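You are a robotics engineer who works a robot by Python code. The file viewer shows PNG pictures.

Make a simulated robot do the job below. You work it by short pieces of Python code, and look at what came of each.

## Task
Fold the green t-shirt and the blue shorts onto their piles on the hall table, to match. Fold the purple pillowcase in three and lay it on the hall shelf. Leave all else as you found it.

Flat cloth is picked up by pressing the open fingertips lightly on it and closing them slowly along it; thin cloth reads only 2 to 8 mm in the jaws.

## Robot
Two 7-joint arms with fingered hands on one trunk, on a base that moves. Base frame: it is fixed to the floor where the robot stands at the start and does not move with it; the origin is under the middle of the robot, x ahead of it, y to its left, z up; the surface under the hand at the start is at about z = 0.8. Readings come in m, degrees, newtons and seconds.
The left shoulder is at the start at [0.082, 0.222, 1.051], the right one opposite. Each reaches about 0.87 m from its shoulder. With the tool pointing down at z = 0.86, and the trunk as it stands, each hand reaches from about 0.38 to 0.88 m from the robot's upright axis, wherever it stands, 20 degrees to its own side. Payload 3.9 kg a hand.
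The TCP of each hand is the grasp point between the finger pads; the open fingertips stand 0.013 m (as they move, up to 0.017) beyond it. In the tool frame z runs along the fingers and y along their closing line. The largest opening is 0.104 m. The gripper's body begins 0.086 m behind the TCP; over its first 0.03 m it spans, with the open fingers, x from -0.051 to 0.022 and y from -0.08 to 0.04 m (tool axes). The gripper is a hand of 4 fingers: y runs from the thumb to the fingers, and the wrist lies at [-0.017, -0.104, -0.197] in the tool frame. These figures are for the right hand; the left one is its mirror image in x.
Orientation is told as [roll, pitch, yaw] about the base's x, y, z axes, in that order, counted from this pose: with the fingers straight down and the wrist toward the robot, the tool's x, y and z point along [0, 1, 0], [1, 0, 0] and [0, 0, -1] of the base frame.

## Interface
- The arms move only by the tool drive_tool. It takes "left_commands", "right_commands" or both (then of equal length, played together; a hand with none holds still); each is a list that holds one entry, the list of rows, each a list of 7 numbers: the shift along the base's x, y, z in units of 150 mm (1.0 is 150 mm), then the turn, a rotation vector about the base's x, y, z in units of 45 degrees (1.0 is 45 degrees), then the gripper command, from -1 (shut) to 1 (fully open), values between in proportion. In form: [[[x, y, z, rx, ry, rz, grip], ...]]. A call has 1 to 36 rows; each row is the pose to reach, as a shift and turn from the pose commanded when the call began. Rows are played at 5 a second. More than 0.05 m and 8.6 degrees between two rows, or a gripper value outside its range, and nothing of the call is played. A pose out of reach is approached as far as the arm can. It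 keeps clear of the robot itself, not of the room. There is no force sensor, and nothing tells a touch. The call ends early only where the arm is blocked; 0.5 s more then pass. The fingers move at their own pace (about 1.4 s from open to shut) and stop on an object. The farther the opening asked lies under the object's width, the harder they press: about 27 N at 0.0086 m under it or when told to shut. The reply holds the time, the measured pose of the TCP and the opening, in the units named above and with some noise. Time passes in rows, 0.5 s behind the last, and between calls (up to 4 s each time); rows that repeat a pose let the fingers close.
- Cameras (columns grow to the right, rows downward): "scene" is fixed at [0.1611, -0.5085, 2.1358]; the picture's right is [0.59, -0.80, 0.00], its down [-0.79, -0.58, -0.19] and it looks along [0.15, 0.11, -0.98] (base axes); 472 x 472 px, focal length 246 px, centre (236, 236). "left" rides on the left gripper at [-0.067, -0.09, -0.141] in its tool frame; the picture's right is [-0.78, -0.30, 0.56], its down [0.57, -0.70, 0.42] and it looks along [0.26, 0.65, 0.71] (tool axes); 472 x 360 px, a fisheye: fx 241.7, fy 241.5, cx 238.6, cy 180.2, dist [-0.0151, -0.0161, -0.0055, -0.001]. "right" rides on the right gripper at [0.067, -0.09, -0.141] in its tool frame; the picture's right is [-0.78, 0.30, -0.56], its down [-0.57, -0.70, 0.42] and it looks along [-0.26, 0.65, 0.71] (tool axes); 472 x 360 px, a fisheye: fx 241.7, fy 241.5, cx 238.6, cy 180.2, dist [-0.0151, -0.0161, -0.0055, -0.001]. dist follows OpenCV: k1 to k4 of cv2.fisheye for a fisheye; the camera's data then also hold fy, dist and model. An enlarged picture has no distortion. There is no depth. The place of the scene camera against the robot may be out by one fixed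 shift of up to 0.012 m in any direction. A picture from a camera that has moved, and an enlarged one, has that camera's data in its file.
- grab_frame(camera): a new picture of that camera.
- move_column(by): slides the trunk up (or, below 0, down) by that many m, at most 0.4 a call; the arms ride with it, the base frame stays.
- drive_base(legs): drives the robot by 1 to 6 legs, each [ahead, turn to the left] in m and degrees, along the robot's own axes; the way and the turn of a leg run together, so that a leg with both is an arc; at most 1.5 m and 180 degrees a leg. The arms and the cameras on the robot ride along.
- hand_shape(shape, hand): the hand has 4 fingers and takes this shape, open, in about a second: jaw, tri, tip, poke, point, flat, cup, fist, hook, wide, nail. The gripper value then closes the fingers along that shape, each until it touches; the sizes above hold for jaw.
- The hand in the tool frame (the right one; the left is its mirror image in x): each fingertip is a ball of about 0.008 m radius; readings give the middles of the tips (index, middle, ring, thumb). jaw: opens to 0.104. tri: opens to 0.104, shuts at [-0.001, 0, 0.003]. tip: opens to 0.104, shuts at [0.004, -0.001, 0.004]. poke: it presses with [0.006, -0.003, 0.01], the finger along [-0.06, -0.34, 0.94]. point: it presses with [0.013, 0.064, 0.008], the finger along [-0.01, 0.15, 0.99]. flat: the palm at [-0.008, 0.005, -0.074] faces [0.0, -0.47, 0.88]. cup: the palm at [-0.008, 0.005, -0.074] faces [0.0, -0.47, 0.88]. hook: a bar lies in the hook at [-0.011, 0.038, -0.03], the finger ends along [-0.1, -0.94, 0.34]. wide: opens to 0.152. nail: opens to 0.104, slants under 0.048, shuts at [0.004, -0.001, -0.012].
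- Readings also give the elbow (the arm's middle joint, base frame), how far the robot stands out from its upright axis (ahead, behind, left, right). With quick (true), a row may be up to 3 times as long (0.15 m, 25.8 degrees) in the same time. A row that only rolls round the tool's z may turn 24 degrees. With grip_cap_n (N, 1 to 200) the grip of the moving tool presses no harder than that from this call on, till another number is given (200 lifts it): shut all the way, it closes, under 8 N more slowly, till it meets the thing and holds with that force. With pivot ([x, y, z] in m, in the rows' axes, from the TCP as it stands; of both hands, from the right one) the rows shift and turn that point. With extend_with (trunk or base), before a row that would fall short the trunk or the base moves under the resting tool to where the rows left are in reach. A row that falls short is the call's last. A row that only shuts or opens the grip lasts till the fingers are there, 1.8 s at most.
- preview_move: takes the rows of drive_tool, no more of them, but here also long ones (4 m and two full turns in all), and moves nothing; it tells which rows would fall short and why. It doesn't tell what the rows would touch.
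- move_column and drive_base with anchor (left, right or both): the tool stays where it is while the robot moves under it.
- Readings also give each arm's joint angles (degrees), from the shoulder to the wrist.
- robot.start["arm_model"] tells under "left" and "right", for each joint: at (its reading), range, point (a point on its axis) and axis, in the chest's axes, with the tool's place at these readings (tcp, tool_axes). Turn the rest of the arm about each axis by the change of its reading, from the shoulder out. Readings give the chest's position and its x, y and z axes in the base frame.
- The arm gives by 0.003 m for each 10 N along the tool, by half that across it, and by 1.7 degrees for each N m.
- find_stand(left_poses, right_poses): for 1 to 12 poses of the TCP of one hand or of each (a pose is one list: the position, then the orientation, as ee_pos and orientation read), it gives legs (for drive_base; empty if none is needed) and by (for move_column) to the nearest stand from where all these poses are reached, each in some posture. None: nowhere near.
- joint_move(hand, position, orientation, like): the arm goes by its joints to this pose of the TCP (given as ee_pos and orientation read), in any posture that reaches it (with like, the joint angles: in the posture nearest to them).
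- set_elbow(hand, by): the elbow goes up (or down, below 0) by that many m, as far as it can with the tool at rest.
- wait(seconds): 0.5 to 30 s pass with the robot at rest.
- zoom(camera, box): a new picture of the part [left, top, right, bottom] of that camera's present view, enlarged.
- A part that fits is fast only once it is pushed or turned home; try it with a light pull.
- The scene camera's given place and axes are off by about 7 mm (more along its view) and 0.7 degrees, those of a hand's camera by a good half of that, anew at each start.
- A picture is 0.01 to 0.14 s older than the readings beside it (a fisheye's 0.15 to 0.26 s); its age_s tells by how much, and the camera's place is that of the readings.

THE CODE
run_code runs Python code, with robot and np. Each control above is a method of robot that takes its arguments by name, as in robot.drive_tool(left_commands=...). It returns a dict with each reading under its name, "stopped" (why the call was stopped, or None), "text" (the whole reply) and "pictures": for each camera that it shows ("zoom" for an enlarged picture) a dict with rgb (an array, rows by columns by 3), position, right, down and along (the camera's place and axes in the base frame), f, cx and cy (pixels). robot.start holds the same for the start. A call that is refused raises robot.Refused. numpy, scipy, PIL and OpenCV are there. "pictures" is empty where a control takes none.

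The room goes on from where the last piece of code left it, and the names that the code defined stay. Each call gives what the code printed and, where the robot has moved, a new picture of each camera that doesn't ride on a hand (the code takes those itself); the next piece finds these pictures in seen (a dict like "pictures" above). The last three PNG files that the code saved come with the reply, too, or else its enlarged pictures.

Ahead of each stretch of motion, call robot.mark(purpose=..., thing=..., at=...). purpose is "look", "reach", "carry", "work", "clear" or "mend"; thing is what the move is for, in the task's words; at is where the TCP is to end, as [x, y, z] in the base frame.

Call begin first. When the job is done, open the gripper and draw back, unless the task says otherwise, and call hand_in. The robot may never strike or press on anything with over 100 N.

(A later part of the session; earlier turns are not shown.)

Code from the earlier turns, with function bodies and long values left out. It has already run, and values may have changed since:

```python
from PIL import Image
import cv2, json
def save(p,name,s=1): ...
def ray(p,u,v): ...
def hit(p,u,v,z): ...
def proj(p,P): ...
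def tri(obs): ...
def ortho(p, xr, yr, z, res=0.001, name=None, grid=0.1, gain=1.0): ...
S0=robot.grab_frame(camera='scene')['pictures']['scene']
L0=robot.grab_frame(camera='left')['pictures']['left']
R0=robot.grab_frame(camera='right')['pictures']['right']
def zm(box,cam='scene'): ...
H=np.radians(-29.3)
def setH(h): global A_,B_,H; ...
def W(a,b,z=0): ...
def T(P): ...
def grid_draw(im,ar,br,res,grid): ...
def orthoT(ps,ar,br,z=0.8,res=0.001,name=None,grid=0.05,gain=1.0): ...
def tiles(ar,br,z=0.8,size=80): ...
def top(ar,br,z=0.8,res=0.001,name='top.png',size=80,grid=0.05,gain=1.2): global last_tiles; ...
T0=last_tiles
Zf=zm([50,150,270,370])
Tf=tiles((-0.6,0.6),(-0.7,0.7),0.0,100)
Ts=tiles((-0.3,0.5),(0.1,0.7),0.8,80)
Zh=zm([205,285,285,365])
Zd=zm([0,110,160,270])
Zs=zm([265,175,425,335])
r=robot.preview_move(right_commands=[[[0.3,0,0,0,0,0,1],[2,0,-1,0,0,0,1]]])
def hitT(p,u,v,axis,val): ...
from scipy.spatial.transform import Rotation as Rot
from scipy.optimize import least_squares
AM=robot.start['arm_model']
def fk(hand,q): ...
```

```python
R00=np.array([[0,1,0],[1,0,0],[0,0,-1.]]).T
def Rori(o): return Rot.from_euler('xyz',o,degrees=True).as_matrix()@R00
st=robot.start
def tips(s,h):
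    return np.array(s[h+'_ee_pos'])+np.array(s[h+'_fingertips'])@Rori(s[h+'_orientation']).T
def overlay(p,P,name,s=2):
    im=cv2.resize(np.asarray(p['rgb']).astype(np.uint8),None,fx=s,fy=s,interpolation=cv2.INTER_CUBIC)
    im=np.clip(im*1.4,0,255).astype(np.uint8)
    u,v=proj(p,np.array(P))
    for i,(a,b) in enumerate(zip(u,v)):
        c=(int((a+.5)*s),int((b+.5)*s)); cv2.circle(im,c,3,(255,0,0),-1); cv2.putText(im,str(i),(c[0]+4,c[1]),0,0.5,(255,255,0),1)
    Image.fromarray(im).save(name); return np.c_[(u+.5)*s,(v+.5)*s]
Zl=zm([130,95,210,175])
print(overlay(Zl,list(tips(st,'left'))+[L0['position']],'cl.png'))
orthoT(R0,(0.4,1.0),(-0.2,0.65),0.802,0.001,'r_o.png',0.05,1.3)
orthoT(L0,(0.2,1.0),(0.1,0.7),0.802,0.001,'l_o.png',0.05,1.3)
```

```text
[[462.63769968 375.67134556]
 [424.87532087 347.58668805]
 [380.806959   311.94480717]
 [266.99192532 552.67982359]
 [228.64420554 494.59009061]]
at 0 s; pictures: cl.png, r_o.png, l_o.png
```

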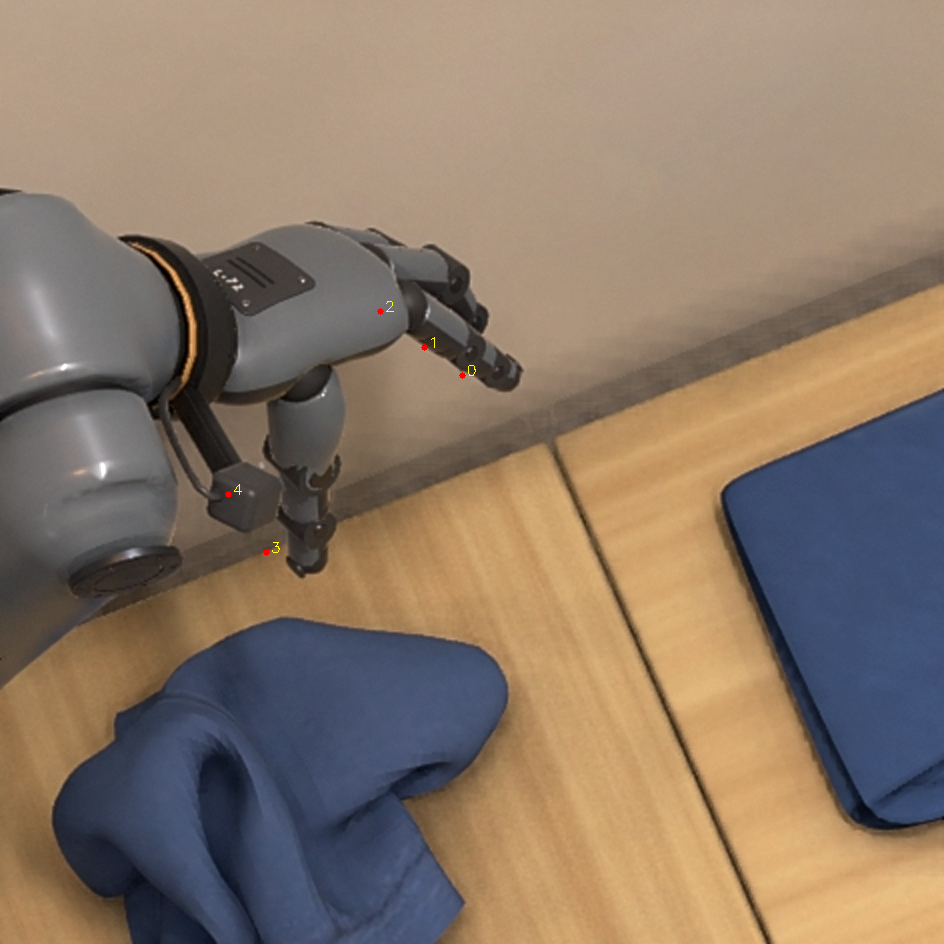

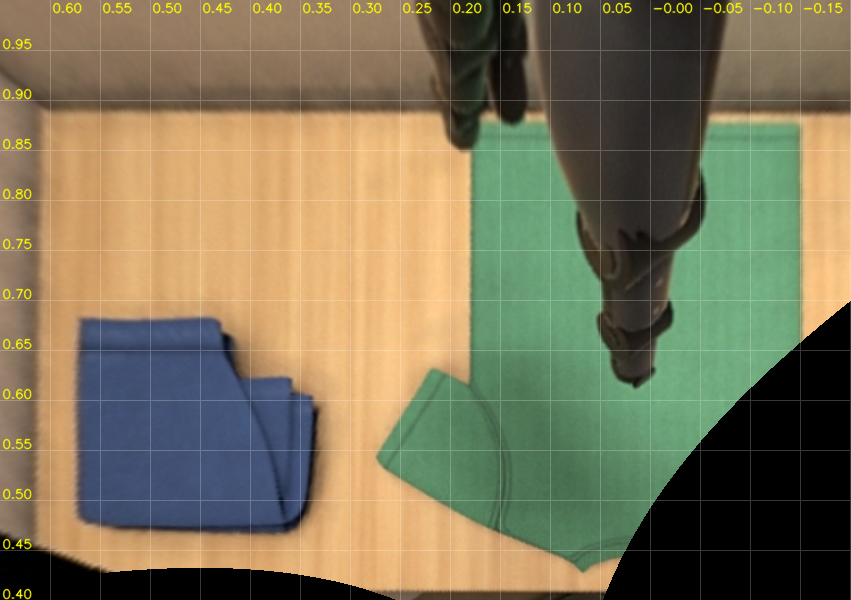

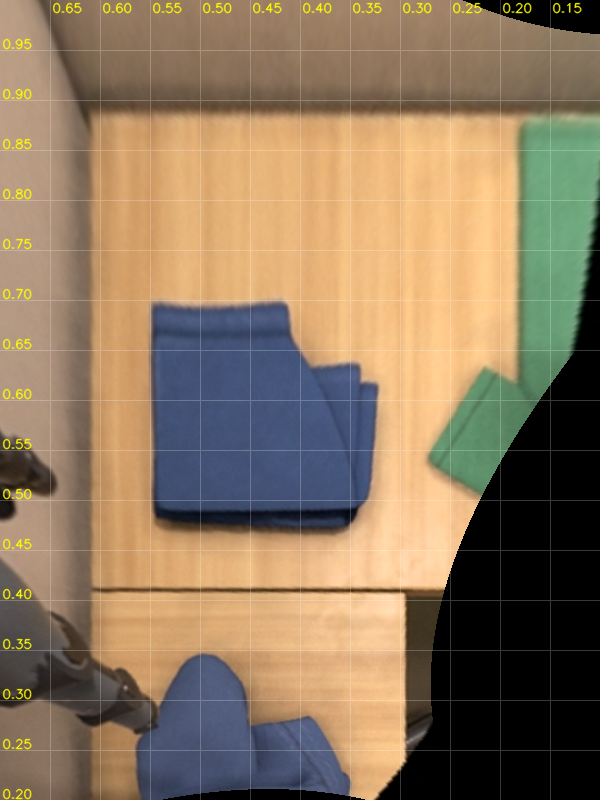

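```python
def adj(p,x,Rt=None):
    q=dict(p); dp=np.array(x[:3]); rv=np.array(x[3:6])
    if Rt is not None: dp=Rt@dp; rv=Rt@rv
    R=Rot.from_rotvec(rv).as_matrix()
    q['position']=np.array(p['position'])+dp
    for k in('right','down','along'): q[k]=R@np.array(p[k])
    return q
def camR(p): return np.array([p['right'],p['down'],p['along']]).T
CT={'left':np.array([[-0.78,-0.30,0.56],[0.57,-0.70,0.42],[0.26,0.65,0.71]]).T,'right':np.array([[-0.78,0.30,-0.56],[-0.57,-0.70,0.42],[-0.26,0.65,0.71]]).T}
def toolR(p,h):
    U,_,V=np.linalg.svd(camR(p)@np.linalg.inv(CT[h])); return U@V
OBS=[] # (name, cam, picture, u, v)
def addo(name,cam,p,a,b,z):
    u,v=proj(p,W(a,b,z)); OBS.append((name,cam,p,float(u),float(v)))
for n,a,b in [('hemL',.902,.166),('colL',.448,.055),('tFL',.92,.603),('sI',.427,.280),('sL',.429,.603),('wL',.698,.547),('wR',.697,.413),('l1',.641,.343),('l2',.624,.323),('hemR',.901,-.167)]: addo(n,'scene',S0,a,b,0.8)
for n,a,b in [('hemL',.876,.179),('hemR',.876,-.150),('colL',.428,.067),('s1',.632,.217),('s2',.541,.274),('tFL',.89,.608),('wL',.682,.570),('wR',.681,.431),('l1',.622,.358),('l2',.605,.337)]: addo(n,'right',R0,a,b,0.802)
for n,a,b in [('hemL',.881,.180),('s1',.633,.214),('s2',.540,.272),('tFL',.887,.610),('sI',.407,.295),('sL',.409,.608),('wL',.697,.548),('wR',.697,.412),('l1',.636,.340),('l2',.617,.323)]: addo(n,'left',L0,a,b,0.802)
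KNOWN={'tipI':tips(st,'left')[0],'tipT':tips(st,'left')[3]}
OBS+= [('tipI','scene',Zl,503/2-.5,374/2-.5),('tipT','scene',Zl,306/2-.5,558/2-.5)]
ONT={'hemL':0.003,'hemR':0.003,'colL':0.003,'s1':0.003,'s2':0.003,'tFL':0,'sI':0,'sL':0}
CAL={c:np.zeros(6) for c in('scene','left','right')}
def fix(p,cam,cal=None):
    cal=cal or CAL
    return adj(p,cal[cam],None if cam=='scene' else toolR(p,cam))
def BA(zprior=(0.8,0.01)):
    names=sorted({o[0] for o in OBS if o[0] not in KNOWN})
    X0=[]
    for n in names:
        o=[o for o in OBS if o[0]==n][0]; X0+=list(hit(o[2],o[3],o[4],0.805))
    def res(x):
        cal={'scene':x[0:6],'left':x[6:12],'right':x[12:18]}; zt=x[18]
        P={n:x[19+3*i:22+3*i] for i,n in enumerate(names)}; P.update(KNOWN)
        r=list(x[0:3]/0.009)+list(x[3:6]/np.radians(0.6))
        for k in(6,12): r+=list(x[k:k+3]/0.003)+list(x[k+3:k+6]/np.radians(0.35))
        r.append((zt-zprior[0])/zprior[1])
        for n,cam,p,u,v in OBS:
            o,d=ray(fix(p,cam,cal),u,v); e=P[n]-o; L=e@d; e=e-d*L
            r+=list(e/(0.0015 if cam=='scene' else 0.001+0.003*L))
        for n in names:
            if n in ONT: r.append((P[n][2]-zt-ONT[n])/0.001)
        return np.array(r)
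    s=least_squares(res,np.r_[np.zeros(18),0.8,X0],loss='soft_l1',x_scale=0.01)
    x=s.x
    CAL.update({'scene':x[0:6],'left':x[6:12],'right':x[12:18]})
    for c in CAL: print(c,np.round(CAL[c][:3],4),np.round(np.degrees(CAL[c][3:]),2))
    print('table z',x[18],'cost',s.cost)
    return {n:np.round(T(x[19+3*i:22+3*i]),3) for i,n in enumerate(names)}
print(BA())
orthoT([fix(p,'scene') for p in T0],(0.3,1.0),(-0.65,0.65),0.803,0.001,'top.png',0.05,1.2)
```

```text
scene [ 0.0004  0.0112 -0.0055] [0.26 0.32 0.18]
left [-0.0005  0.0002 -0.0007] [-0.01  0.1   0.09]
right [-0.0028  0.0006  0.0011] [-0.13 -0.19  0.05]
table z 0.7962606827771165 cost 4.453748782131888
{'colL': array([0.432, 0.065, 0.799]), 'hemL': array([0.883, 0.177, 0.799]), 'hemR': array([ 0.883, -0.155,  0.799]), 'l1': array([0.619, 0.342, 0.818]), 'l2': array([0.604, 0.325, 0.815]), 's1': array([0.636, 0.214, 0.799]), 's2': array([0.544, 0.271, 0.799]), 'sI': array([0.41 , 0.292, 0.796]), 'sL': array([0.411, 0.614, 0.796]), 'tFL': array([0.901, 0.613, 0.796]), 'wL': array([0.674, 0.539, 0.822]), 'wR': array([0.674, 0.41 , 0.821])}
at 0 s; pictures: top.png
```

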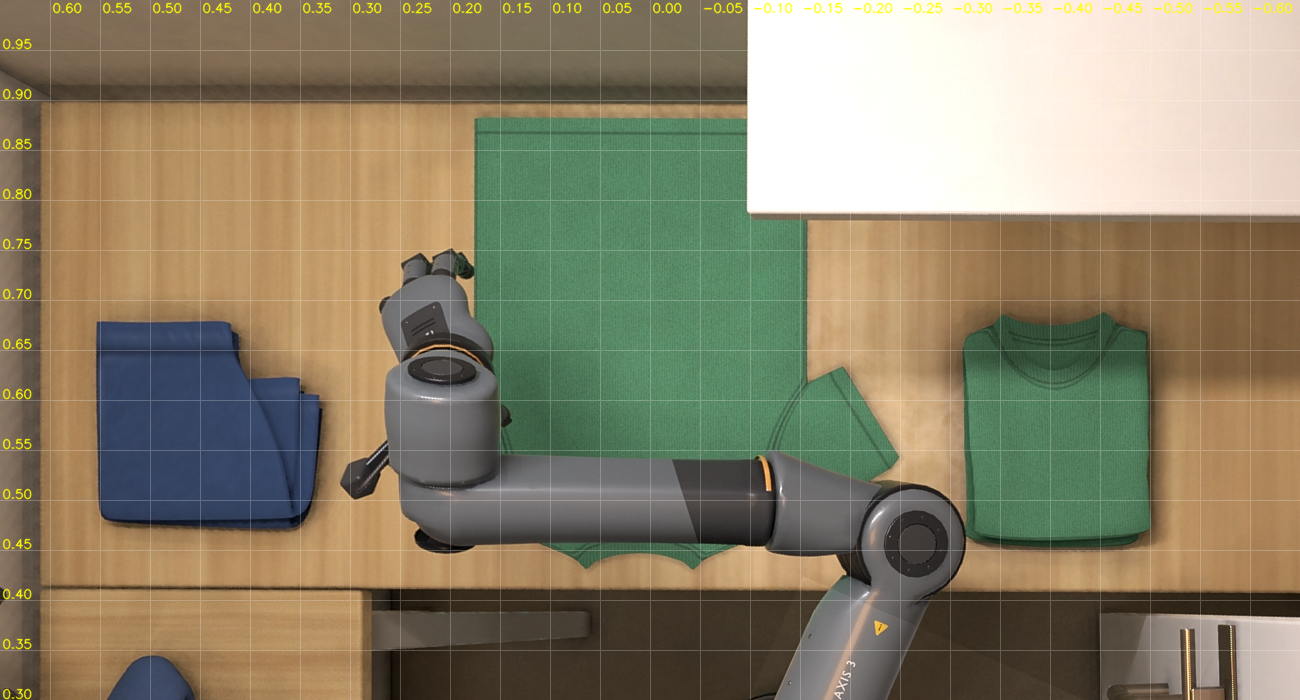

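```python
def zm(box,cam='scene'):
    return fix(robot.zoom(camera=cam,box=[int(b) for b in box])['pictures']['zoom'],cam)
def grab(cam): return fix(robot.grab_frame(camera=cam)['pictures'][cam],cam)
SCN=fix(S0,'scene')
zh,zs,zd=fix(Zh,'scene'),fix(Zs,'scene'),fix(Zd,'scene')
print('wall corner',hitT(SCN,259,0,1,0.625),hitT(SCN,253,100,1,0.625))
for a in (0.91,0.915,0.92):
    P=hitT(zs,428/2,80/2,0,a); Q=hitT(zs,802/2,760/2,0,a)
    print('shelf',P,Q,hitT(zs,118/2,213/2,2,P[2]),hitT(zs,470/2,920/2,2,P[2]))
d0=hitT(zh,360/1.5,138/1.5,2,0.01); print('door',d0,hitT(zh,0,312/1.5,2,0.01))
print('plate',hitT(zh,437/1.5,365/1.5,1,d0[1]),hitT(zh,195/1.5,487/1.5,1,d0[1]))
print('handle low',hitT(zh,288/1.5,300/1.5,1,d0[1]))
for b in(-0.44,-0.45): print(hitT(zh,240/1.5,208/1.5,1,b),hitT(zh,215/1.5,295/1.5,1,b))
print('corner',hitT(zd,0,65,1,0.625),hitT(zd,245,220,1,0.625))
print('jamb',hitT(zd,0,295,0,-0.27),hitT(zd,300,398,0,-0.27))

ZT=0.797
BOX={'lwall':[-1,2,0.622,2,0,3],'fwall':[0.912,2,-2,2,0,3],'rwall':[-0.4,-0.265,0.19,2,0,3],
'door':[-0.38,0.392,-0.55,-0.503,0,2.1],'handle':[0.295,0.33,-0.51,-0.435,0.84,1.13],'bolt':[0.26,0.38,-0.51,-0.445,1.2,1.29],
'shelf':[0.672,0.92,-0.68,-0.168,1.135,1.175],'table':[0.408,0.92,-0.9,0.62,0.7,ZT],'side':[-0.195,0.41,0.29,0.62,0.7,ZT],
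'heaps':[-0.14,0.35,0.35,0.58,0.79,0.87]}
def Rz(d): return Rot.from_euler('z',d,degrees=True).as_matrix()
def RT(yaw,pitch=0,roll=0): # tool rotation in table frame; pitch>0 tips the fingers back toward the wrist side
    return Rz(yaw)@Rot.from_euler('xy',[roll,pitch],degrees=True).as_matrix()@R00
# fast FK
_AM={h:(np.array(AM[h]['point']),np.array(AM[h]['axis'])/np.linalg.norm(AM[h]['axis'],axis=1)[:,None],np.array(AM[h]['at']),np.array(AM[h]['range']),np.array(AM[h]['tcp']),np.array(AM[h]['tool_axes']).T) for h in AM}
def rod(ax,t):
    K=np.array([[0,-ax[2],ax[1]],[ax[2],0,-ax[0]],[-ax[1],ax[0],0]]); return np.eye(3)+np.sin(t)*K+(1-np.cos(t))*K@K
def fk(h,q):
    P,Ax,at,rg,tc,ta=_AM[h]; dq=np.radians(np.array(q)-at)
    R=np.eye(3); t=np.zeros(3); pts=np.zeros((7,3)); axs=np.zeros((7,3))
    for i in range(7):
        pts[i]=R@P[i]+t; axs[i]=R@Ax[i]; Ri=rod(Ax[i],dq[i]); t=R@(P[i]-Ri@P[i])+t; R=R@Ri
    return R@tc+t,R@ta,pts,axs
def fkT(h,q,stand):
    a,b,hd,z=stand; Rb=Rz(hd); o=np.array([a,b,z]); t,R,pts,axs=fk(h,q)
    return Rb@t+o,Rb@R,pts@Rb.T+o,axs@Rb.T
def jac(t,pts,axs): return np.vstack([np.cross(axs,t-pts).T,axs.T])
def ik(h,pos,R,stand,q0,it=60):
    q=np.array(q0,float); rg=_AM[h][3]
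    for _ in range(it):
        t,Rc,pts,axs=fkT(h,q,stand)
        e=np.r_[pos-t,0.3*Rot.from_matrix(R@Rc.T).as_rotvec()]
        if np.linalg.norm(e)<3e-4: break
        J=jac(t,pts,axs); J[3:]*=0.3
        w=np.ones(7)
        for k in range(2):
            Jw=J*w; dq=w*(Jw.T@np.linalg.solve(Jw@Jw.T+1e-4*np.eye(6),e))
            lim=((q>=rg[:,1]-3)&(dq>0))|((q<=rg[:,0]+3)&(dq<0))
            if not lim.any(): break
            w[lim]=0
        dq=np.degrees(dq); dq*=min(1,15/max(abs(dq).max(),1e-9))
        q=np.clip(q+dq,rg[:,0]+3,rg[:,1]-3)
    return q,np.linalg.norm(e)
def spheres(h,q,stand):
    t,R,pts,axs=fkT(h,q,stand); sg=1 if h=='right' else -1
    S=[];N=[]
    def seg(p,q_,r,n,nm):
        for s in np.linspace(0,1,n): S.append(np.r_[p+(q_-p)*s,r]); N.append(nm)
    seg(pts[1],pts[3],0.055,6,'upper')
    we=pts[5]-sg*0.06*axs[5]
    seg(pts[3],we,0.042,8,'fore'); seg(we,pts[5],0.045,3,'wrist')
    seg(pts[5],t+R@np.array([-0.013*sg,-0.01,-0.085]),0.042,5,'hand')
    S.append(np.r_[t+R@np.array([0.067*sg,-0.09,-0.141]),0.022]);N.append('cam')
    for x in(0.01,-0.035): S.append(np.r_[t+R@np.array([x*sg,0.03,-0.045]),0.018]);N.append('fing')
    return np.array(S),N
def clear(h,q,stand,skip=()):
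    S,N=spheres(h,q,stand); best=(9,'')
    for nm,b in BOX.items():
        if nm in skip: continue
        lo=np.array(b[0::2]);hi=np.array(b[1::2])
        d=np.linalg.norm(np.maximum(0,np.maximum(lo-S[:,:3],S[:,:3]-hi)),axis=1)-S[:,3]
        if nm in('table','side','heaps'): d=np.where(np.isin(N,['fing','hand']),9,d)
        if nm=='fwall': d=np.where(np.isin(N,['fing']),9,d)
        i=d.argmin()
        if d[i]<best[0]: best=(round(float(d[i]),3),N[i]+'-'+nm)
    return best
def armarm(ql,qr,stand):
    A,NA=spheres('left',ql,stand);B,NB=spheres('right',qr,stand)
    D=np.linalg.norm(A[:,None,:3]-B[None,:,:3],axis=2)-A[:,None,3]-B[None,:,3]
    i,j=np.unravel_index(D.argmin(),D.shape); return round(float(D[i,j]),3),NA[i]+'-'+NB[j]
def family(h,pos,R,stand,q0,n=40):
    q,e=ik(h,pos,R,stand,q0,200)
    if e>2e-3: return []
    out=[q]; rg=_AM[h][3]
    for sgn in(1,-1):
        qq=q.copy(); prev=None; L=[]
        for k in range(n):
            t,Rc,pts,axs=fkT(h,qq,stand); nv=np.linalg.svd(jac(t,pts,axs))[2][-1]
            if prev is None: nv=nv*np.sign(np.cross(axs[:3],pts[3]-pts[:3])[:,2]@nv[:3]+1e-9)*sgn
            elif nv@prev<0: nv=-nv
            prev=nv; q2=qq+nv*10
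            if (q2<rg[:,0]+3).any() or (q2>rg[:,1]-3).any(): break
            qq,e=ik(h,pos,R,stand,q2,20)
            if e>2e-3: break
            L.append(qq)
        out=out+L if sgn==1 else L[::-1]+out
    return out
def showfam(h,pos,R,stand,q0,step=3):
    F=family(h,np.array(pos),R,stand,q0)
    print(h,pos,len(F))
    for q in F[::step]:
        print('  ',np.round(q).astype(int),np.round(fkT(h,q,stand)[2][3],2),clear(h,q,stand))
stand0=(0,0,29.3,1.051)
for h in('left','right'): print(h,clear(h,AM[h]['at'],stand0))
stand=(0.14,0.035,0,1.15)
showfam('left',[0.86,0.15,0.81],RT(-70),stand,AM['left']['at'])
showfam('right',[0.57,0.23,0.81],RT(75),stand,AM['right']['at'])
showfam('right',[0.57,-0.03,0.81],RT(90),stand,AM['right']['at'])
showfam('right',[0.47,-0.06,0.81],RT(0),stand,AM['right']['at'])
showfam('right',[0.66,-0.46,0.84],RT(0),stand,AM['right']['at'])
```

```text
wall corner [0.915 0.625 1.346] [0.926 0.625 0.797]
shelf [ 0.91  -0.173  1.183] [ 0.91  -0.669  1.178] [ 0.673 -0.171  1.183] [ 0.671 -0.667  1.183]
shelf [ 0.915 -0.171  1.174] [ 0.915 -0.672  1.169] [ 0.676 -0.17   1.174] [ 0.674 -0.67   1.174]
shelf [ 0.92  -0.169  1.165] [ 0.92  -0.675  1.159] [ 0.679 -0.168  1.165] [ 0.676 -0.673  1.165]
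door [ 0.389 -0.507  0.01 ] [ 0.017 -0.514  0.01 ]
plate [ 0.378 -0.507  1.25 ] [ 0.277 -0.507  1.265]
handle low [ 0.315 -0.507  0.88 ]
[ 0.319 -0.44   1.031] [ 0.317 -0.44   1.332]
[ 0.312 -0.45   0.902] [ 0.309 -0.45   1.238]
corner [-0.274  0.625  1.205] [-0.271  0.625  0.643]
jamb [-0.27   0.214  1.311] [-0.27   0.189  0.672]
left (-0.007, 'upper-heaps')
right (0.143, 'upper-handle')
left [0.86, 0.15, 0.81] 38
   [ 86   6 143  12 -86 -67 -83] [0.51 0.23 1.11] (0.001, 'hand-fwall')
   [ 84   4 121  13 -66 -69 -83] [0.51 0.22 1.11] (0.001, 'hand-fwall')
   [ 82   1 100  16 -45 -72 -82] [0.51 0.22 1.11] (0.001, 'hand-fwall')
   [ 79  -1  79  20 -25 -75 -81] [0.51 0.21 1.1 ] (0.001, 'hand-fwall')
   [ 74  -2  57  25  -6 -78 -78] [0.5  0.2  1.08] (0.001, 'hand-fwall')
   [ 68  -1  36  31  13 -80 -73] [0.5  0.21 1.06] (0.001, 'hand-fwall')
   [ 62   4  15  36  31 -80 -67] [0.49 0.23 1.04] (0.001, 'hand-fwall')
   [ 59  11  -5  40  50 -77 -61] [0.49 0.26 1.03] (0.001, 'hand-fwall')
   [ 59  19 -25  43  70 -72 -56] [0.49 0.29 1.04] (0.001, 'hand-fwall')
   [ 63  27 -45  45  89 -65 -54] [0.5  0.31 1.06] (0.001, 'hand-fwall')
   [ 70  31 -65  44 108 -58 -56] [0.5  0.32 1.09] (0.001, 'hand-fwall')
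   [ 78  31 -84  41 129 -53 -61] [0.51 0.31 1.12] (0.001, 'hand-fwall')
   [  84   28 -102   36  150  -52  -68] [0.52 0.29 1.14] (0.001, 'hand-fwall')
right [0.57, 0.23, 0.81] 33
   [ 17 -16 -42  95  15 -83 -22] [ 0.3  -0.08  0.89] (0.084, 'upper-table')
   [ 29  -1 -51  98  29 -77  -8] [ 0.36 -0.15  0.9 ] (0.057, 'upper-table')
   [ 42  12 -62 101  40 -67   6] [ 0.43 -0.19  0.94] (0.091, 'upper-table')
   [ 58  20 -76 103  48 -54  19] [ 0.48 -0.22  1.01] (0.132, 'cam-table')
   [ 75  25 -90 104  53 -41  32] [ 0.51 -0.21  1.09] (0.114, 'upper-shelf')
   [  90   24 -105  103   53  -27   47] [ 0.52 -0.19  1.16] (0.096, 'upper-shelf')
   [ 102   20 -117  102   44  -15   67] [ 0.52 -0.16  1.21] (0.105, 'upper-shelf')
   [ 108   18 -124   99   28   -8   88] [ 0.51 -0.14  1.23] (0.12, 'upper-shelf')
   [ 110   16 -127   96    8   -4  110] [ 0.51 -0.13  1.24] (0.127, 'upper-shelf')
   [ 110   15 -127   92  -12    0  131] [ 0.51 -0.12  1.24] (0.129, 'upper-shelf')
   [ 109   16 -125   88  -33    4  151] [ 0.51 -0.13  1.24] (0.125, 'upper-shelf')
right [0.57, -0.03, 0.81] 30
   [   6   -5  -12  119   35 -112  -58] [ 0.27 -0.16  0.86] (0.087, 'fore-table')
   [   8   14  -19  122   50 -101  -47] [ 0.28 -0.24  0.87] (0.088, 'fore-table')
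   [ 14  32 -27 123  63 -86 -38] [ 0.31 -0.33  0.91] (0.054, 'upper-handle')
   [ 23  49 -39 125  73 -70 -32] [ 0.34 -0.38  0.97] (-0.003, 'upper-handle')
   [ 37  61 -55 126  81 -56 -29] [ 0.37 -0.41  1.04] (-0.007, 'upper-handle')
   [ 55  68 -73 126  88 -43 -28] [ 0.4  -0.42  1.11] (0.017, 'upper-handle')
   [ 73  69 -93 127  94 -32 -28] [ 0.42 -0.4   1.17] (0.014, 'upper-bolt')
   [  91   66 -111  126  104  -22  -32] [ 0.44 -0.38  1.22] (0.037, 'upper-bolt')
   [ 103   60 -123  124  123  -14  -43] [ 0.46 -0.34  1.26] (0.073, 'upper-bolt')
   [ 109   56 -127  121  145  -13  -61] [ 0.46 -0.32  1.28] (0.099, 'upper-bolt')
right [0.47, -0.06, 0.81] 5
   [-34   7 -48 141 -36 -78  27] [ 0.06 -0.19  0.89] (0.135, 'cam-table')
   [-47 -11 -49 139 -42 -69  10] [ 0.03 -0.09  0.93] (0.135, 'cam-table')
right [0.66, -0.46, 0.84] 53
   [ 109   25  143   88  -71  -55 -102] [ 0.51 -0.22  1.25] (0.049, 'wrist-shelf')
   [ 98  12 129  90 -57 -68 -95] [ 0.52 -0.17  1.19] (0.048, 'wrist-shelf')
   [ 86   2 113  92 -44 -78 -86] [ 0.51 -0.15  1.12] (0.048, 'wrist-shelf')
   [ 71  -4  95  94 -31 -87 -75] [ 0.49 -0.14  1.05] (0.05, 'wrist-shelf')
   [ 56  -6  78  97 -18 -92 -63] [ 0.46 -0.15  0.98] (0.054, 'wrist-shelf')
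   [ 40  -3  61  99  -5 -95 -50] [ 0.42 -0.18  0.93] (0.061, 'wrist-shelf')
   [ 26   5  45 102   9 -94 -36] [ 0.36 -0.22  0.9 ] (0.055, 'upper-table')
   [ 14  16  32 104  24 -90 -22] [ 0.31 -0.28  0.89] (0.08, 'upper-table')
   [  4  32  22 105  37 -81  -9] [ 0.26 -0.35  0.91] (0.027, 'fore-handle')
   [ -4  49  12 106  49 -69   3] [ 0.22 -0.41  0.96] (-0.02, 'fore-handle')
   [-10  68   4 107  59 -54  14] [ 0.2  -0.46  1.04] (-0.042, 'fore-handle')
   [-11  87  -7 108  67 -38  24] [ 0.21 -0.48  1.12] (-0.042, 'fore-handle')
   [ -2 100 -26 108  70 -26  32] [ 0.23 -0.48  1.18] (-0.037, 'fore-handle')
   [ 17 104 -48 110  70 -22  35] [ 0.25 -0.47  1.2 ] (-0.04, 'upper-bolt')
   [ 37 106 -70 110  68 -19  38] [ 0.25 -0.47  1.21] (-0.046, 'upper-bolt')
   [ 57 106 -92 111  66 -18  39] [ 0.26 -0.47  1.22] (-0.051, 'upper-bolt')
   [  77  106 -114  110   65  -16   41] [ 0.26 -0.46  1.23] (-0.055, 'upper-bolt')
   [  97  105 -136  109   62  -14   44] [ 0.27 -0.46  1.24] (-0.055, 'upper-bolt')
at 0 s; pictures: none, as the robot has not moved
```

```python
from scipy.interpolate import PchipInterpolator, CubicSpline
BOX['heaps']=[-0.14,0.35,0.36,0.58,0.79,0.86]
ST=dict(robot.start)
RH=Rz(np.degrees(H))
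CMD={}
def g_of(w): return float(np.clip(w/0.052-1,-1,1))
def poseT(s,h):
    R=RH.T@Rori(s[h+'_orientation'])@R00.T
    e=Rot.from_matrix(R).as_euler('xyz',degrees=True)
    return np.r_[T(s[h+'_ee_pos']),e[2],e[1],e[0]]   # a,b,z,yaw,pitch,roll
def standT(s):
    c=T(s['chest position']); ax=np.array(s['chest axes'][0])
    return (c[0],c[1],np.degrees(np.arctan2(ax[1],ax[0])-H),c[2])
def sync(hands=('left','right')):
    for h in hands:
        w=CMD[h][6] if h in CMD else 0.104
        CMD[h]=np.r_[poseT(ST,h),w]
sync()
def path(start,wps,smooth=True):
    # wps: list of (rows, [a,b,z,yaw,pitch,roll,opening]); nan keeps the last value
    t=[0];P=[np.array(start,float)]
    for n,p in wps:
        p=np.array(p,float); p=np.where(np.isnan(p),P[-1],p); t.append(t[-1]+n); P.append(p)
    t=np.array(t,float);P=np.array(P)
    if smooth:
        f=PchipInterpolator(np.r_[-1,t,t[-1]+1],np.vstack([P[0],P,P[-1]]),axis=0)
        return f(np.arange(1,t[-1]+1))
    return np.array([np.interp(np.arange(1,t[-1]+1),t,P[:,k]) for k in range(7)]).T
def rows_of(h,P,start=None):
    c=CMD[h] if start is None else start; Rc=RH@RT(*c[3:6]); out=[]
    for p in P:
        d=RH@(p[:3]-c[:3]); rv=Rot.from_matrix(RH@RT(*p[3:6])@Rc.T).as_rotvec()
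        out.append([float(x) for x in np.r_[d/0.15,np.degrees(rv)/45,g_of(p[6])]])
    return out
def steps(start,P):
    Q=np.vstack([start,P]); d=np.linalg.norm(np.diff(Q[:,:3],axis=0),axis=1).max()
    r=max(np.degrees(Rot.from_matrix(RT(*Q[i+1,3:6])@RT(*Q[i,3:6]).T).magnitude()) for i in range(len(Q)-1))
    return round(float(d),3),round(float(r),1)
def sim(L=None,R=None,stand=None,q=None,start=None,skip=(),verbose=True):
    stand=stand or standT(ST); q=dict(q or {h:np.array(ST[h+'_joint angles']) for h in('left','right')}); start=start or CMD
    n=len(L if L is not None else R); PP={'left':L,'right':R}
    worst={'left':(9,),'right':(9,),'aa':(9,)}; err={'left':0,'right':0}; marg={'left':(999,),'right':(999,)}
    for i in range(n):
        for h in PP:
            if PP[h] is None: continue
            p=PP[h][i]; q[h],e=ik(h,p[:3],RT(*p[3:6]),stand,q[h]); err[h]=max(err[h],e)
            c=clear(h,q[h],stand,skip)+(i,)
            if c<worst[h]: worst[h]=c
            rg=_AM[h][3]; m=np.minimum(q[h]-rg[:,0],rg[:,1]-q[h]); mm=(round(float(m.min())),'j%d'%(m.argmin()+1),i)
            if mm<marg[h]: marg[h]=mm
        c=armarm(q['left'],q['right'],stand)+(i,)
        if c<worst['aa']: worst['aa']=c
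    if verbose:
        for h in PP:
            if PP[h] is not None: print(' ',h,'n',n,'step',steps(start[h],PP[h]),'err %.4f'%err[h],'clear',worst[h],'marg',marg[h],'q',np.round(q[h]).astype(int),'elb',np.round(fkT(h,q[h],stand)[2][3],2))
        print('  arm-arm',worst['aa'])
    return q
def report(r=None):
    global ST
    if r is not None:
        ST={**ST,**{k:v for k,v in r.items() if k!='pictures'}}
        if r.get('stopped'): print('STOPPED:',r['stopped'])
        for ln in r['text'].split('\n'):
            if ':' not in ln or 'short' in ln or 'block' in ln or 'bump' in ln: print('  >',ln[:300])
    sd=standT(ST); print('t',ST['time'],'stand',np.round(sd,3))
    for h in('left','right'):
        p=poseT(ST,h); print(' ',h,np.round(p[:3],4),np.round(p[3:],1),'dev',np.round((p[:3]-CMD[h][:3])*1000,1),'w',ST[h+'_gripper_width'],'q',np.round(ST[h+'_joint angles']).astype(int),'elb',np.round(T(ST[h+'_elbow']),2),clear(h,ST[h+'_joint angles'],sd))
def go(L=None,R=None,**kw):
    a={}
    if L is not None: a['left_commands']=[rows_of('left',L)]
    if R is not None: a['right_commands']=[rows_of('right',R)]
    r=robot.drive_tool(**a,**kw)
    if L is not None: CMD['left']=np.array(L[-1])
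    if R is not None: CMD['right']=np.array(R[-1])
    report(r); return r
def preview(L=None,R=None):
    a={}
    if L is not None: a['left_commands']=[rows_of('left',L)]
    if R is not None: a['right_commands']=[rows_of('right',R)]
    print(robot.preview_move(**a)['text'])
def mark(purpose,thing,p): robot.mark(purpose=purpose,thing=thing,at=[float(x) for x in W(*p[:3])])
N=np.nan
report()
# dry run
s1=(0,0,29.3,1.151); s2=(0.07,0.039,29.3,1.151)
c={h:CMD[h]+np.array([0,0,0.1,0,0,0,0]) for h in CMD}
hovL=np.array([0.565,0.235,0.88,-75,0,0,0.05]); hovR=np.array([0.845,0.148,0.88,65,0,0,0.05]); sh=np.array([0.07,0.039,0,0,0,0,0])
L=path(c['left'],[(20,hovL-sh)]); R=path(c['right'],[(20,hovR-sh)])
q=sim(L,R,s1,start=c)
c={'left':hovL,'right':hovR}
L=path(hovL,[(4,[N,N,0.81,N,N,N,N]),(6,[N,0.12,0.91,-85,N,N,N]),(6,[N,-0.03,0.82,-90,N,N,N])])
R=path(hovR,[(4,[N,N,0.81,N,N,N,N]),(6,[N,0.11,0.86,75,N,N,N]),(6,[N,0.05,0.82,85,N,N,N])])
q=sim(L,R,s2,q,c)
```

```text
t 0.0 stand [1.000e-03 0.000e+00 2.930e+01 1.051e+00]
  left [0.3448 0.4996 0.9843] [29.3  0.  -0.1] dev [0. 0. 0.] w 0.1038 q [  35   49   -4  126   48 -108   38] elb [0.01 0.49 0.92] (0.003, 'upper-heaps')
  right [0.606  0.0964 1.0151] [29.4  0.  -0.1] dev [0. 0. 0.] w 0.1037 q [ 56  70 -30 121  66 -92  55] elb [ 0.45 -0.27  1.04] (0.143, 'upper-handle')
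  left n 20 step (0.03, 7.8) err 0.0002 clear (0.062, 'fing-lwall', 0) marg (6, 'j6', 0) q [ 50  19 -39  91  76 -85 -43] elb [0.15 0.39 0.99]
  right n 20 step (0.022, 2.7) err 0.0002 clear (0.087, 'hand-fwall', 19) marg (23, 'j6', 0) q [ 53  50 -40  68  78 -60 -18] elb [ 0.46 -0.19  1.07]
  arm-arm (0.168, 'fing-cam', 19)
  left n 16 step (0.04, 2.3) err 0.0002 clear (0.056, 'upper-heaps', 3) marg (11, 'j2', 15) q [ 60 -12 -56  65  71 -73 -46] elb [0.29 0.27 1.01]
  right n 16 step (0.024, 2.2) err 0.0002 clear (0.013, 'hand-fwall', 13) marg (46, 'j6', 14) q [ 49  51 -34  53  94 -69 -59] elb [ 0.52 -0.17  1.06]
  arm-arm (0.091, 'hand-fore', 15)
at 0 s; pictures: none, as the robot has not moved
```

```python
hovL=np.array([0.548,0.233,0.86,-85,0,0,0.035]); hovR=np.array([0.84,0.149,0.86,75,0,0,0.035])
mark('reach','green t-shirt',hovR)
r=robot.move_column(by=0.1)
for h in CMD: CMD[h][2]+=0.1
report(r)
L=path(CMD['left'],[(22,hovL-sh)]); R=path(CMD['right'],[(22,hovR-sh)])
q=sim(L,R)
go(L,R)
```

```text
t 1.8 stand [ 1.000e-03 -0.000e+00  2.930e+01  1.152e+00]
  left [0.3451 0.4988 1.0859] [29.3  0.  -0.1] dev [ 0.2 -0.8  1.6] w 0.1038 q [  35   49   -4  126   49 -109   38] elb [0.01 0.49 1.02] (0.061, 'fing-lwall')
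  right [0.6053 0.0963 1.1163] [29.4  0.1 -0.1] dev [-0.7 -0.   1.2] w 0.1037 q [ 57  70 -30 121  66 -92  54] elb [ 0.45 -0.27  1.14] (0.138, 'upper-bolt')
  left n 22 step (0.027, 7.8) err 0.0003 clear (0.058, 'upper-heaps', 12) marg (6, 'j6', 0) q [ 49  19 -40  90  80 -89 -53] elb [0.15 0.38 0.99]
  right n 22 step (0.021, 3.1) err 0.0003 clear (0.09, 'hand-fwall', 21) marg (23, 'j6', 0) q [ 54  47 -39  61  84 -62 -34] elb [ 0.46 -0.18  1.07]
  arm-arm (0.19, 'fing-cam', 21)
t 7.4 stand [1.000e-03 0.000e+00 2.930e+01 1.152e+00]
  left [0.4793 0.1921 0.8588] [-84.6   0.1  -0.1] dev [ 1.3 -1.9 -1.2] w 0.0346 q [ 51  22 -44  90  83 -85 -52] elb [0.15 0.4  1.  ] (0.085, 'upper-heaps')
  right [0.7695 0.1082 0.8585] [74.7  0.  -0.1] dev [-0.5 -1.8 -1.5] w 0.0381 q [ 53  46 -38  61  83 -62 -34] elb [ 0.46 -0.18  1.06] (0.091, 'hand-fwall')
at 7 s; pictures: scene
```

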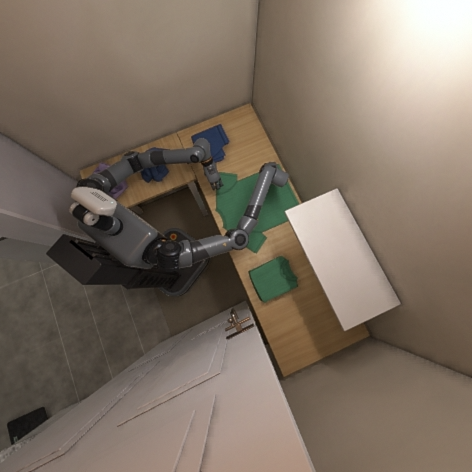

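```python
L1=grab('left'); R1=grab('right')
def rebase(r,old):
    # carry the commanded poses along with the base
    global ST
    ST={**ST,**{k:v for k,v in r.items() if k!='pictures'}}
    new=standT(ST); d=new[2]-old[2]
    for h in CMD:
        p=Rz(d)@(CMD[h][:3]-np.array([old[0],old[1],old[3]]))+np.array([new[0],new[1],new[3]])
        CMD[h][:3]=p; CMD[h][3]+=d
    report(r)
old=standT(ST)
r=robot.drive_base(legs=[[0.08,0]]); rebase(r,old)
print(ST['left_fingertips'],ST['right_fingertips'],ST['robot x, y, heading'])
L2=grab('left'); R2=grab('right')
save(L2,'left.png',2); save(R2,'right.png',2)
im=top((0.38,0.95),(-0.3,0.4),0.8,0.001,'top.png')
```

```text
t 9.1 stand [ 0.07   0.038 29.289  1.152]
  left [0.5465 0.2305 0.8596] [-85.2   0.1   0.2] dev [-0.5 -1.5 -0.3] w 0.0346 q [ 51  22 -44  90  83 -85 -53] elb [0.22 0.44 1.  ] (0.085, 'upper-heaps')
  right [0.8389 0.1475 0.8603] [74.7 -0.1 -0.1] dev [-0.1 -0.4  0.4] w 0.0381 q [ 53  46 -38  61  83 -62 -34] elb [ 0.53 -0.14  1.06] (0.021, 'hand-fwall')
[[-0.0091, 0.0252, 0.0036], [0.0113, 0.025, 0.0044], [0.0325, 0.026, -0.0005], [-0.0001, -0.0258, 0.0028]] [[0.0085, 0.0257, 0.0048], [-0.0112, 0.0257, 0.0035], [-0.0309, 0.0263, 0.0002], [0.0004, -0.0275, 0.0016]] [0.081, -0.0012, -0.1]
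at 9 s; pictures: scene, left.png, right.png, top.png
```

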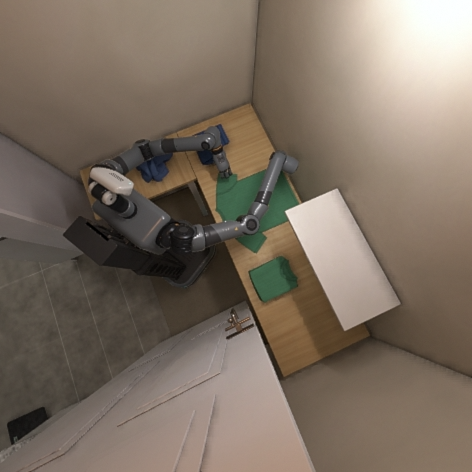

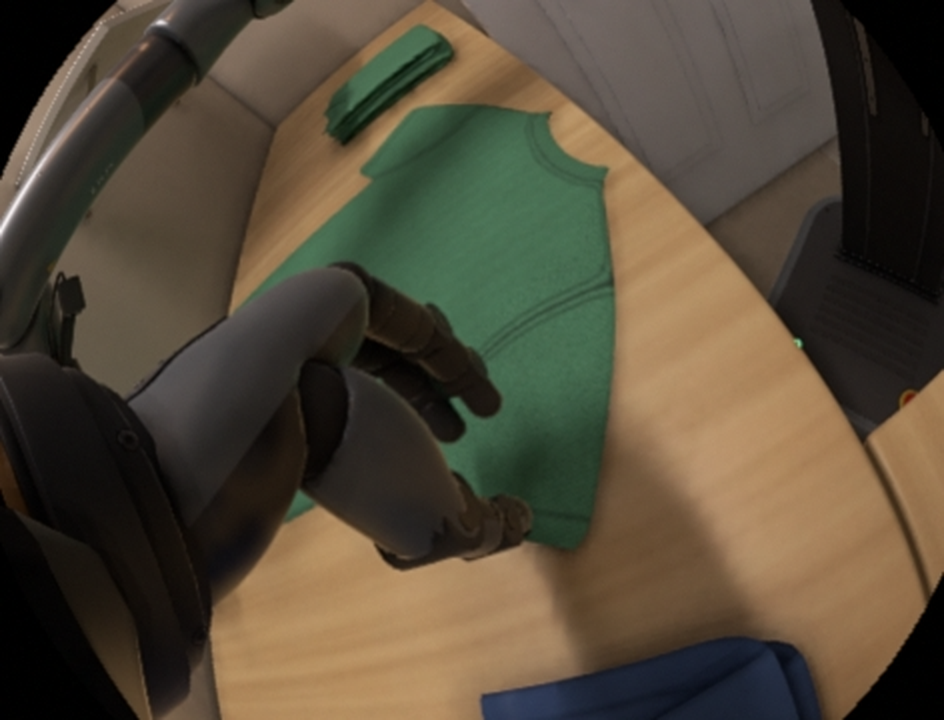

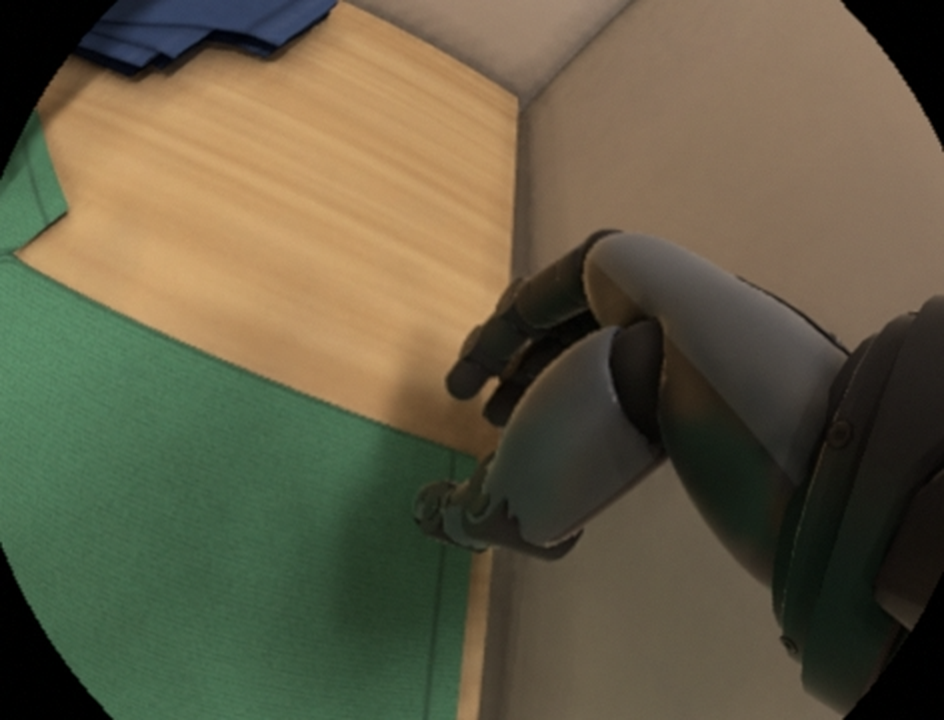

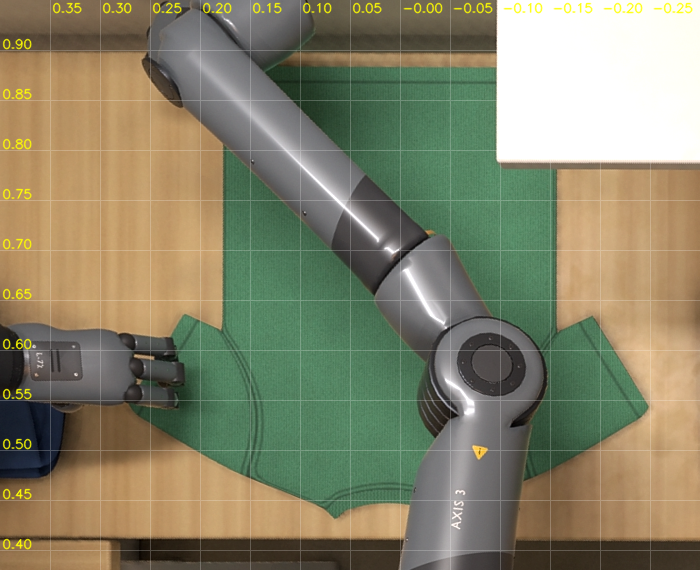

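```python
def raw(p,cam):
    # undo the calibration
    x=CAL[cam]; return adj(p,-x,None if cam=='scene' else toolR(p,cam))
def adds(name,a,b,z):
    u,v=proj(SCN,W(a,b,z)); OBS.append((name,'scene',S0,float(u),float(v)))
for n,c_,r_ in [('s1',184,314),('uL',222,330),('s1R',593,316),('s2R',648,408),('uR',556,331)]: adds(n,0.95-r_*.001,0.4-c_*.001,0.8)
adds('colR',1.0-.569,0.65-.693,0.803)
l2,r2=raw(L2,'left'),raw(R2,'right')
for n,u,v in [('colL',608,169),('colR',550,113),('s2',581,549),('sI',868,436),('uR',374,180),('s1R',361,171),('s2R',413,108)]: OBS.append((n,'left',l2,u/2-.25,v/2-.25))
for n,u,v in [('s1',68,211),('uL',16,254),('tFL',518,98)]: OBS.append((n,'right',r2,u/2-.25,v/2-.25))
for n in('uL','uR','s1R','s2R','colR'): ONT[n]=0.002
for n in('hemL','hemR','colL','s1','s2'): ONT[n]=0.002
print(BA())
SCN=fix(S0,'scene')
a=orthoT(fix(l2,'left'),(0.38,0.95),(-0.3,0.4),0.799,0.001,None,0.05,1.3)
b=orthoT(fix(r2,'right'),(0.38,0.95),(-0.05,0.65),0.799,0.001,None,0.05,1.3)
Image.fromarray(np.hstack([a,b])).save('lr.png')
```

```text
scene [ 0.005   0.0072 -0.0045] [0.43 0.67 0.08]
left [-0.0017 -0.0029 -0.0032] [ 0.05 -0.05  0.31]
right [-0.0044 -0.0017 -0.0001] [-0.02 -0.19  0.16]
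table z 0.8011937081265319 cost 11.20479699418611
{'colL': array([0.43 , 0.062, 0.803]), 'colR': array([ 0.429, -0.045,  0.803]), 'hemL': array([0.878, 0.172, 0.803]), 'hemR': array([ 0.878, -0.158,  0.803]), 'l1': array([0.617, 0.338, 0.822]), 'l2': array([0.602, 0.321, 0.818]), 's1': array([0.632, 0.21 , 0.804]), 's1R': array([ 0.63 , -0.196,  0.803]), 's2': array([0.541, 0.266, 0.803]), 's2R': array([ 0.539, -0.251,  0.803]), 'sI': array([0.407, 0.288, 0.801]), 'sL': array([0.41 , 0.608, 0.801]), 'tFL': array([0.896, 0.605, 0.801]), 'uL': array([0.617, 0.174, 0.803]), 'uR': array([ 0.615, -0.159,  0.803]), 'wL': array([0.672, 0.534, 0.825]), 'wR': array([0.672, 0.405, 0.824])}
at 9 s; pictures: lr.png
```

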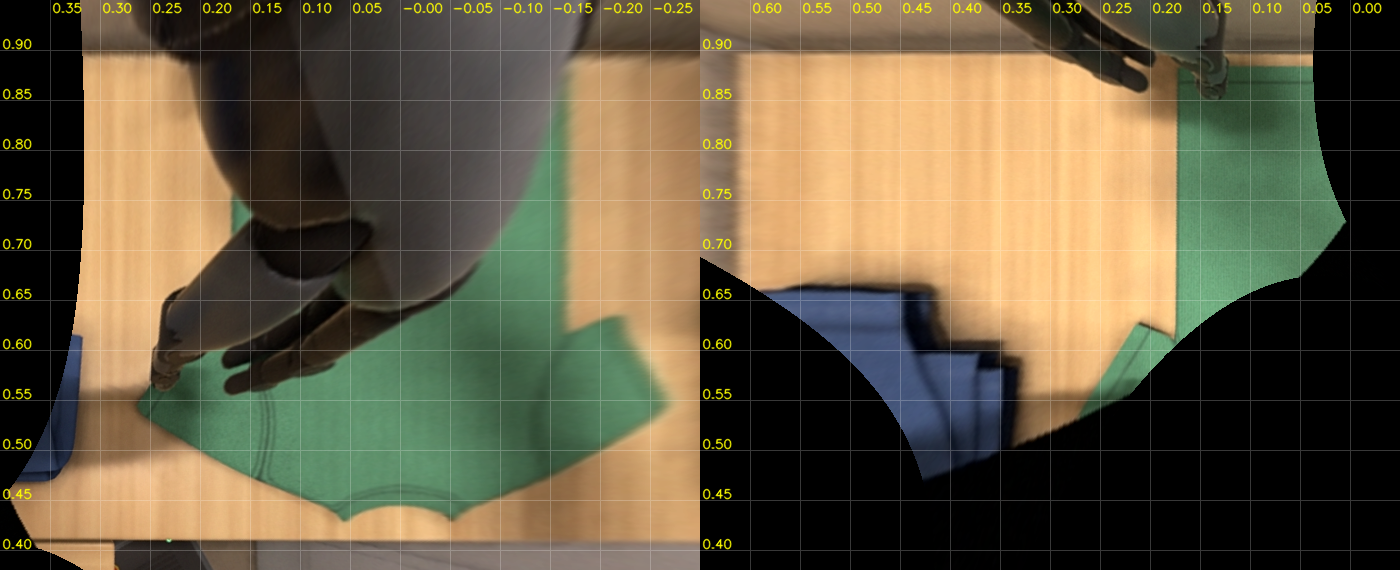

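```python
ZT=0.80; BOX['table'][5]=ZT; BOX['side'][5]=ZT
gL=[0.543,0.230,0.812,-85,-2,0,0.035]; gR=[0.838,0.144,0.812,75,-2,0,0.035]
mark('reach','green t-shirt',gR)
L=path(CMD['left'],[(3,[0.543,0.230,0.822,-85,-2,0,0.035]),(3,gL)]); R=path(CMD['right'],[(3,[0.838,0.144,0.822,75,-2,0,0.035]),(3,gR)])
go(L,R)
def tipsT(h): return np.round(np.array([T(p) for p in tips(ST,h)]),4)
for h in CMD: print(ST[h+'_fingertips']); print(tipsT(h))
def hands(name='h.png',s=1.5,gain=1.3):
    global PL,PR
    PL=grab('left'); PR=grab('right')
    im=np.hstack([PL['rgb'],PR['rgb']]); im=cv2.resize(im.astype(np.uint8),None,fx=s,fy=s,interpolation=cv2.INTER_CUBIC)
    Image.fromarray(np.clip(im*gain,0,255).astype(np.uint8)).save(name)
def tipzoom(name='tz.png',gain=1.5,half=75):
    a=zm([245-half,235-half,245+half,235+half],'left'); b=zm([227-half,235-half,227+half,235+half],'right')
    im=np.hstack([a['rgb'],b['rgb']]); im=cv2.resize(im.astype(np.uint8),None,fx=1.4,fy=1.4,interpolation=cv2.INTER_CUBIC)
    Image.fromarray(np.clip(im*gain,0,255).astype(np.uint8)).save(name)
tipzoom()
```

```text
t 10.8 stand [ 0.07   0.04  29.289  1.153]
  left [0.544  0.2295 0.8148] [-85.1  -1.9  -0.1] dev [ 1.  -0.5  2.8] w 0.0346 q [ 48  21 -46  87  82 -81 -57] elb [0.21 0.43 0.98] (0.068, 'upper-heaps')
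  right [0.8401 0.1435 0.8147] [74.8 -1.8  0. ] dev [ 2.1 -0.5  2.7] w 0.0343 q [ 50  44 -37  58  84 -58 -39] elb [ 0.52 -0.14  1.04] (0.021, 'hand-fwall')
[[-0.0091, 0.0252, 0.0036], [0.0113, 0.025, 0.0044], [0.0325, 0.026, -0.0005], [-0.0001, -0.0258, 0.0028]]
[[0.5371 0.2035 0.8121]
 [0.5574 0.2054 0.8112]
 [0.5786 0.2064 0.8161]
 [0.5417 0.2551 0.8111]]
[[0.0091, 0.0243, 0.0035], [-0.0109, 0.0248, 0.0028], [-0.0306, 0.0213, -0.0005], [-0.0007, -0.023, 0.0027]]
[[0.8377 0.1694 0.812 ]
 [0.8571 0.1646 0.8127]
 [0.8752 0.156  0.8159]
 [0.8347 0.1212 0.8113]]
at 11 s; pictures: scene, tz.png
```

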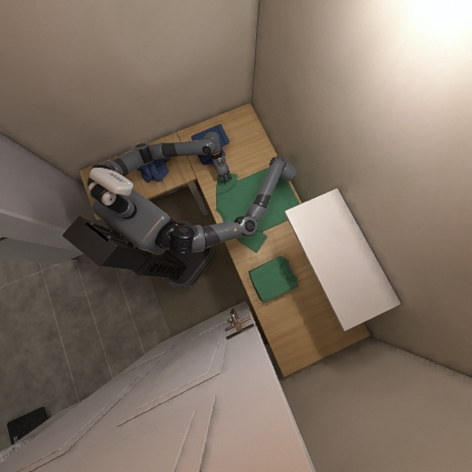

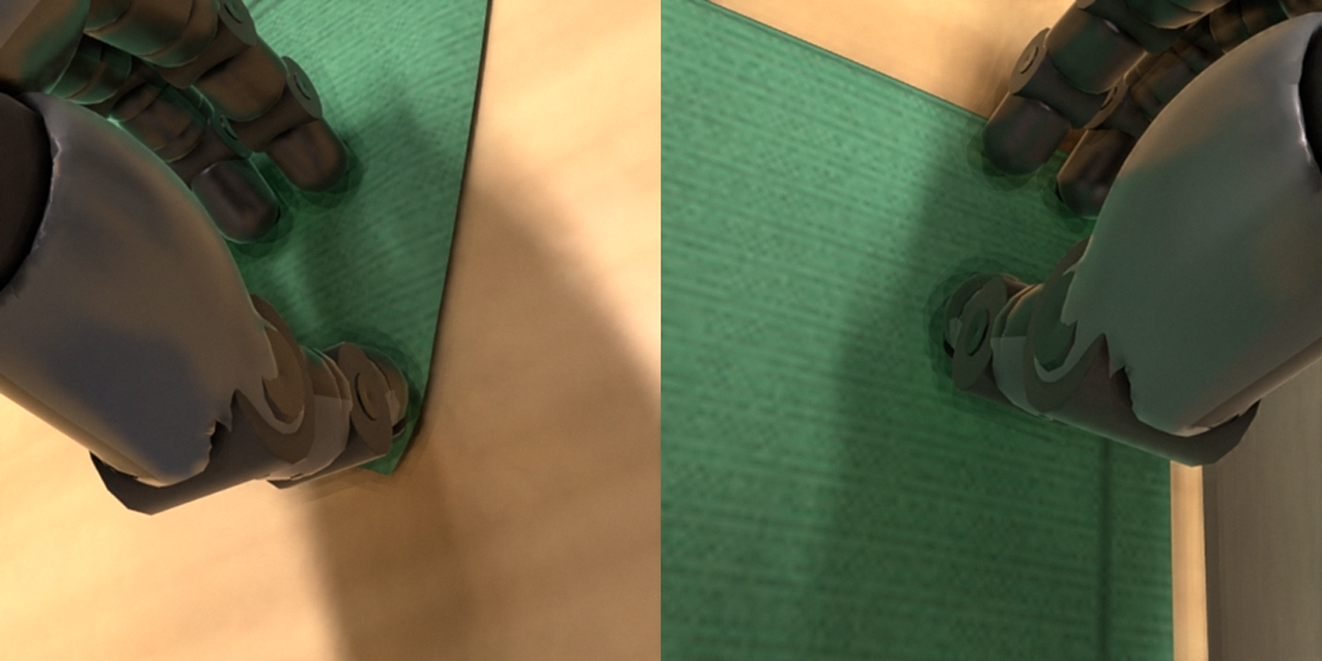

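```python
def ydir(p): return np.array([np.cos(np.radians(p[3])),np.sin(np.radians(p[3])),0])
def closing(h,shift,n=8,dz=0.0):
    c=CMD[h]; e=c.copy(); e[:3]+=shift*ydir(c); e[2]+=dz; e[6]=0
    P=path(c,[(n,e)],smooth=False); return np.vstack([P,P[-1:],P[-1:]])
go(closing('left',0.014),closing('right',-0.014))
for h in CMD: print(tipsT(h))
tipzoom()
```

```text
t 13.6 stand [ 0.07   0.04  29.294  1.153]
  left [0.5428 0.2146 0.8153] [-85.1  -2.   -0.1] dev [-1.4 -1.5  3.3] w 0.0056 q [ 48  20 -47  87  81 -80 -56] elb [0.22 0.42 0.98] (0.066, 'upper-heaps')
  right [0.835  0.1306 0.8137] [74.8 -1.9  0. ] dev [0.7 0.1 1.7] w 0.0 q [ 48  46 -36  61  84 -58 -38] elb [ 0.52 -0.15  1.04] (0.026, 'hand-fwall')
[[0.5359 0.203  0.8116]
 [0.5549 0.2052 0.8124]
 [0.5737 0.2124 0.816 ]
 [0.542  0.214  0.817 ]]
[[0.8303 0.1398 0.8094]
 [0.8468 0.1315 0.8091]
 [0.8636 0.1228 0.8127]
 [0.835  0.1267 0.8095]]
at 14 s; pictures: scene, tz.png
```

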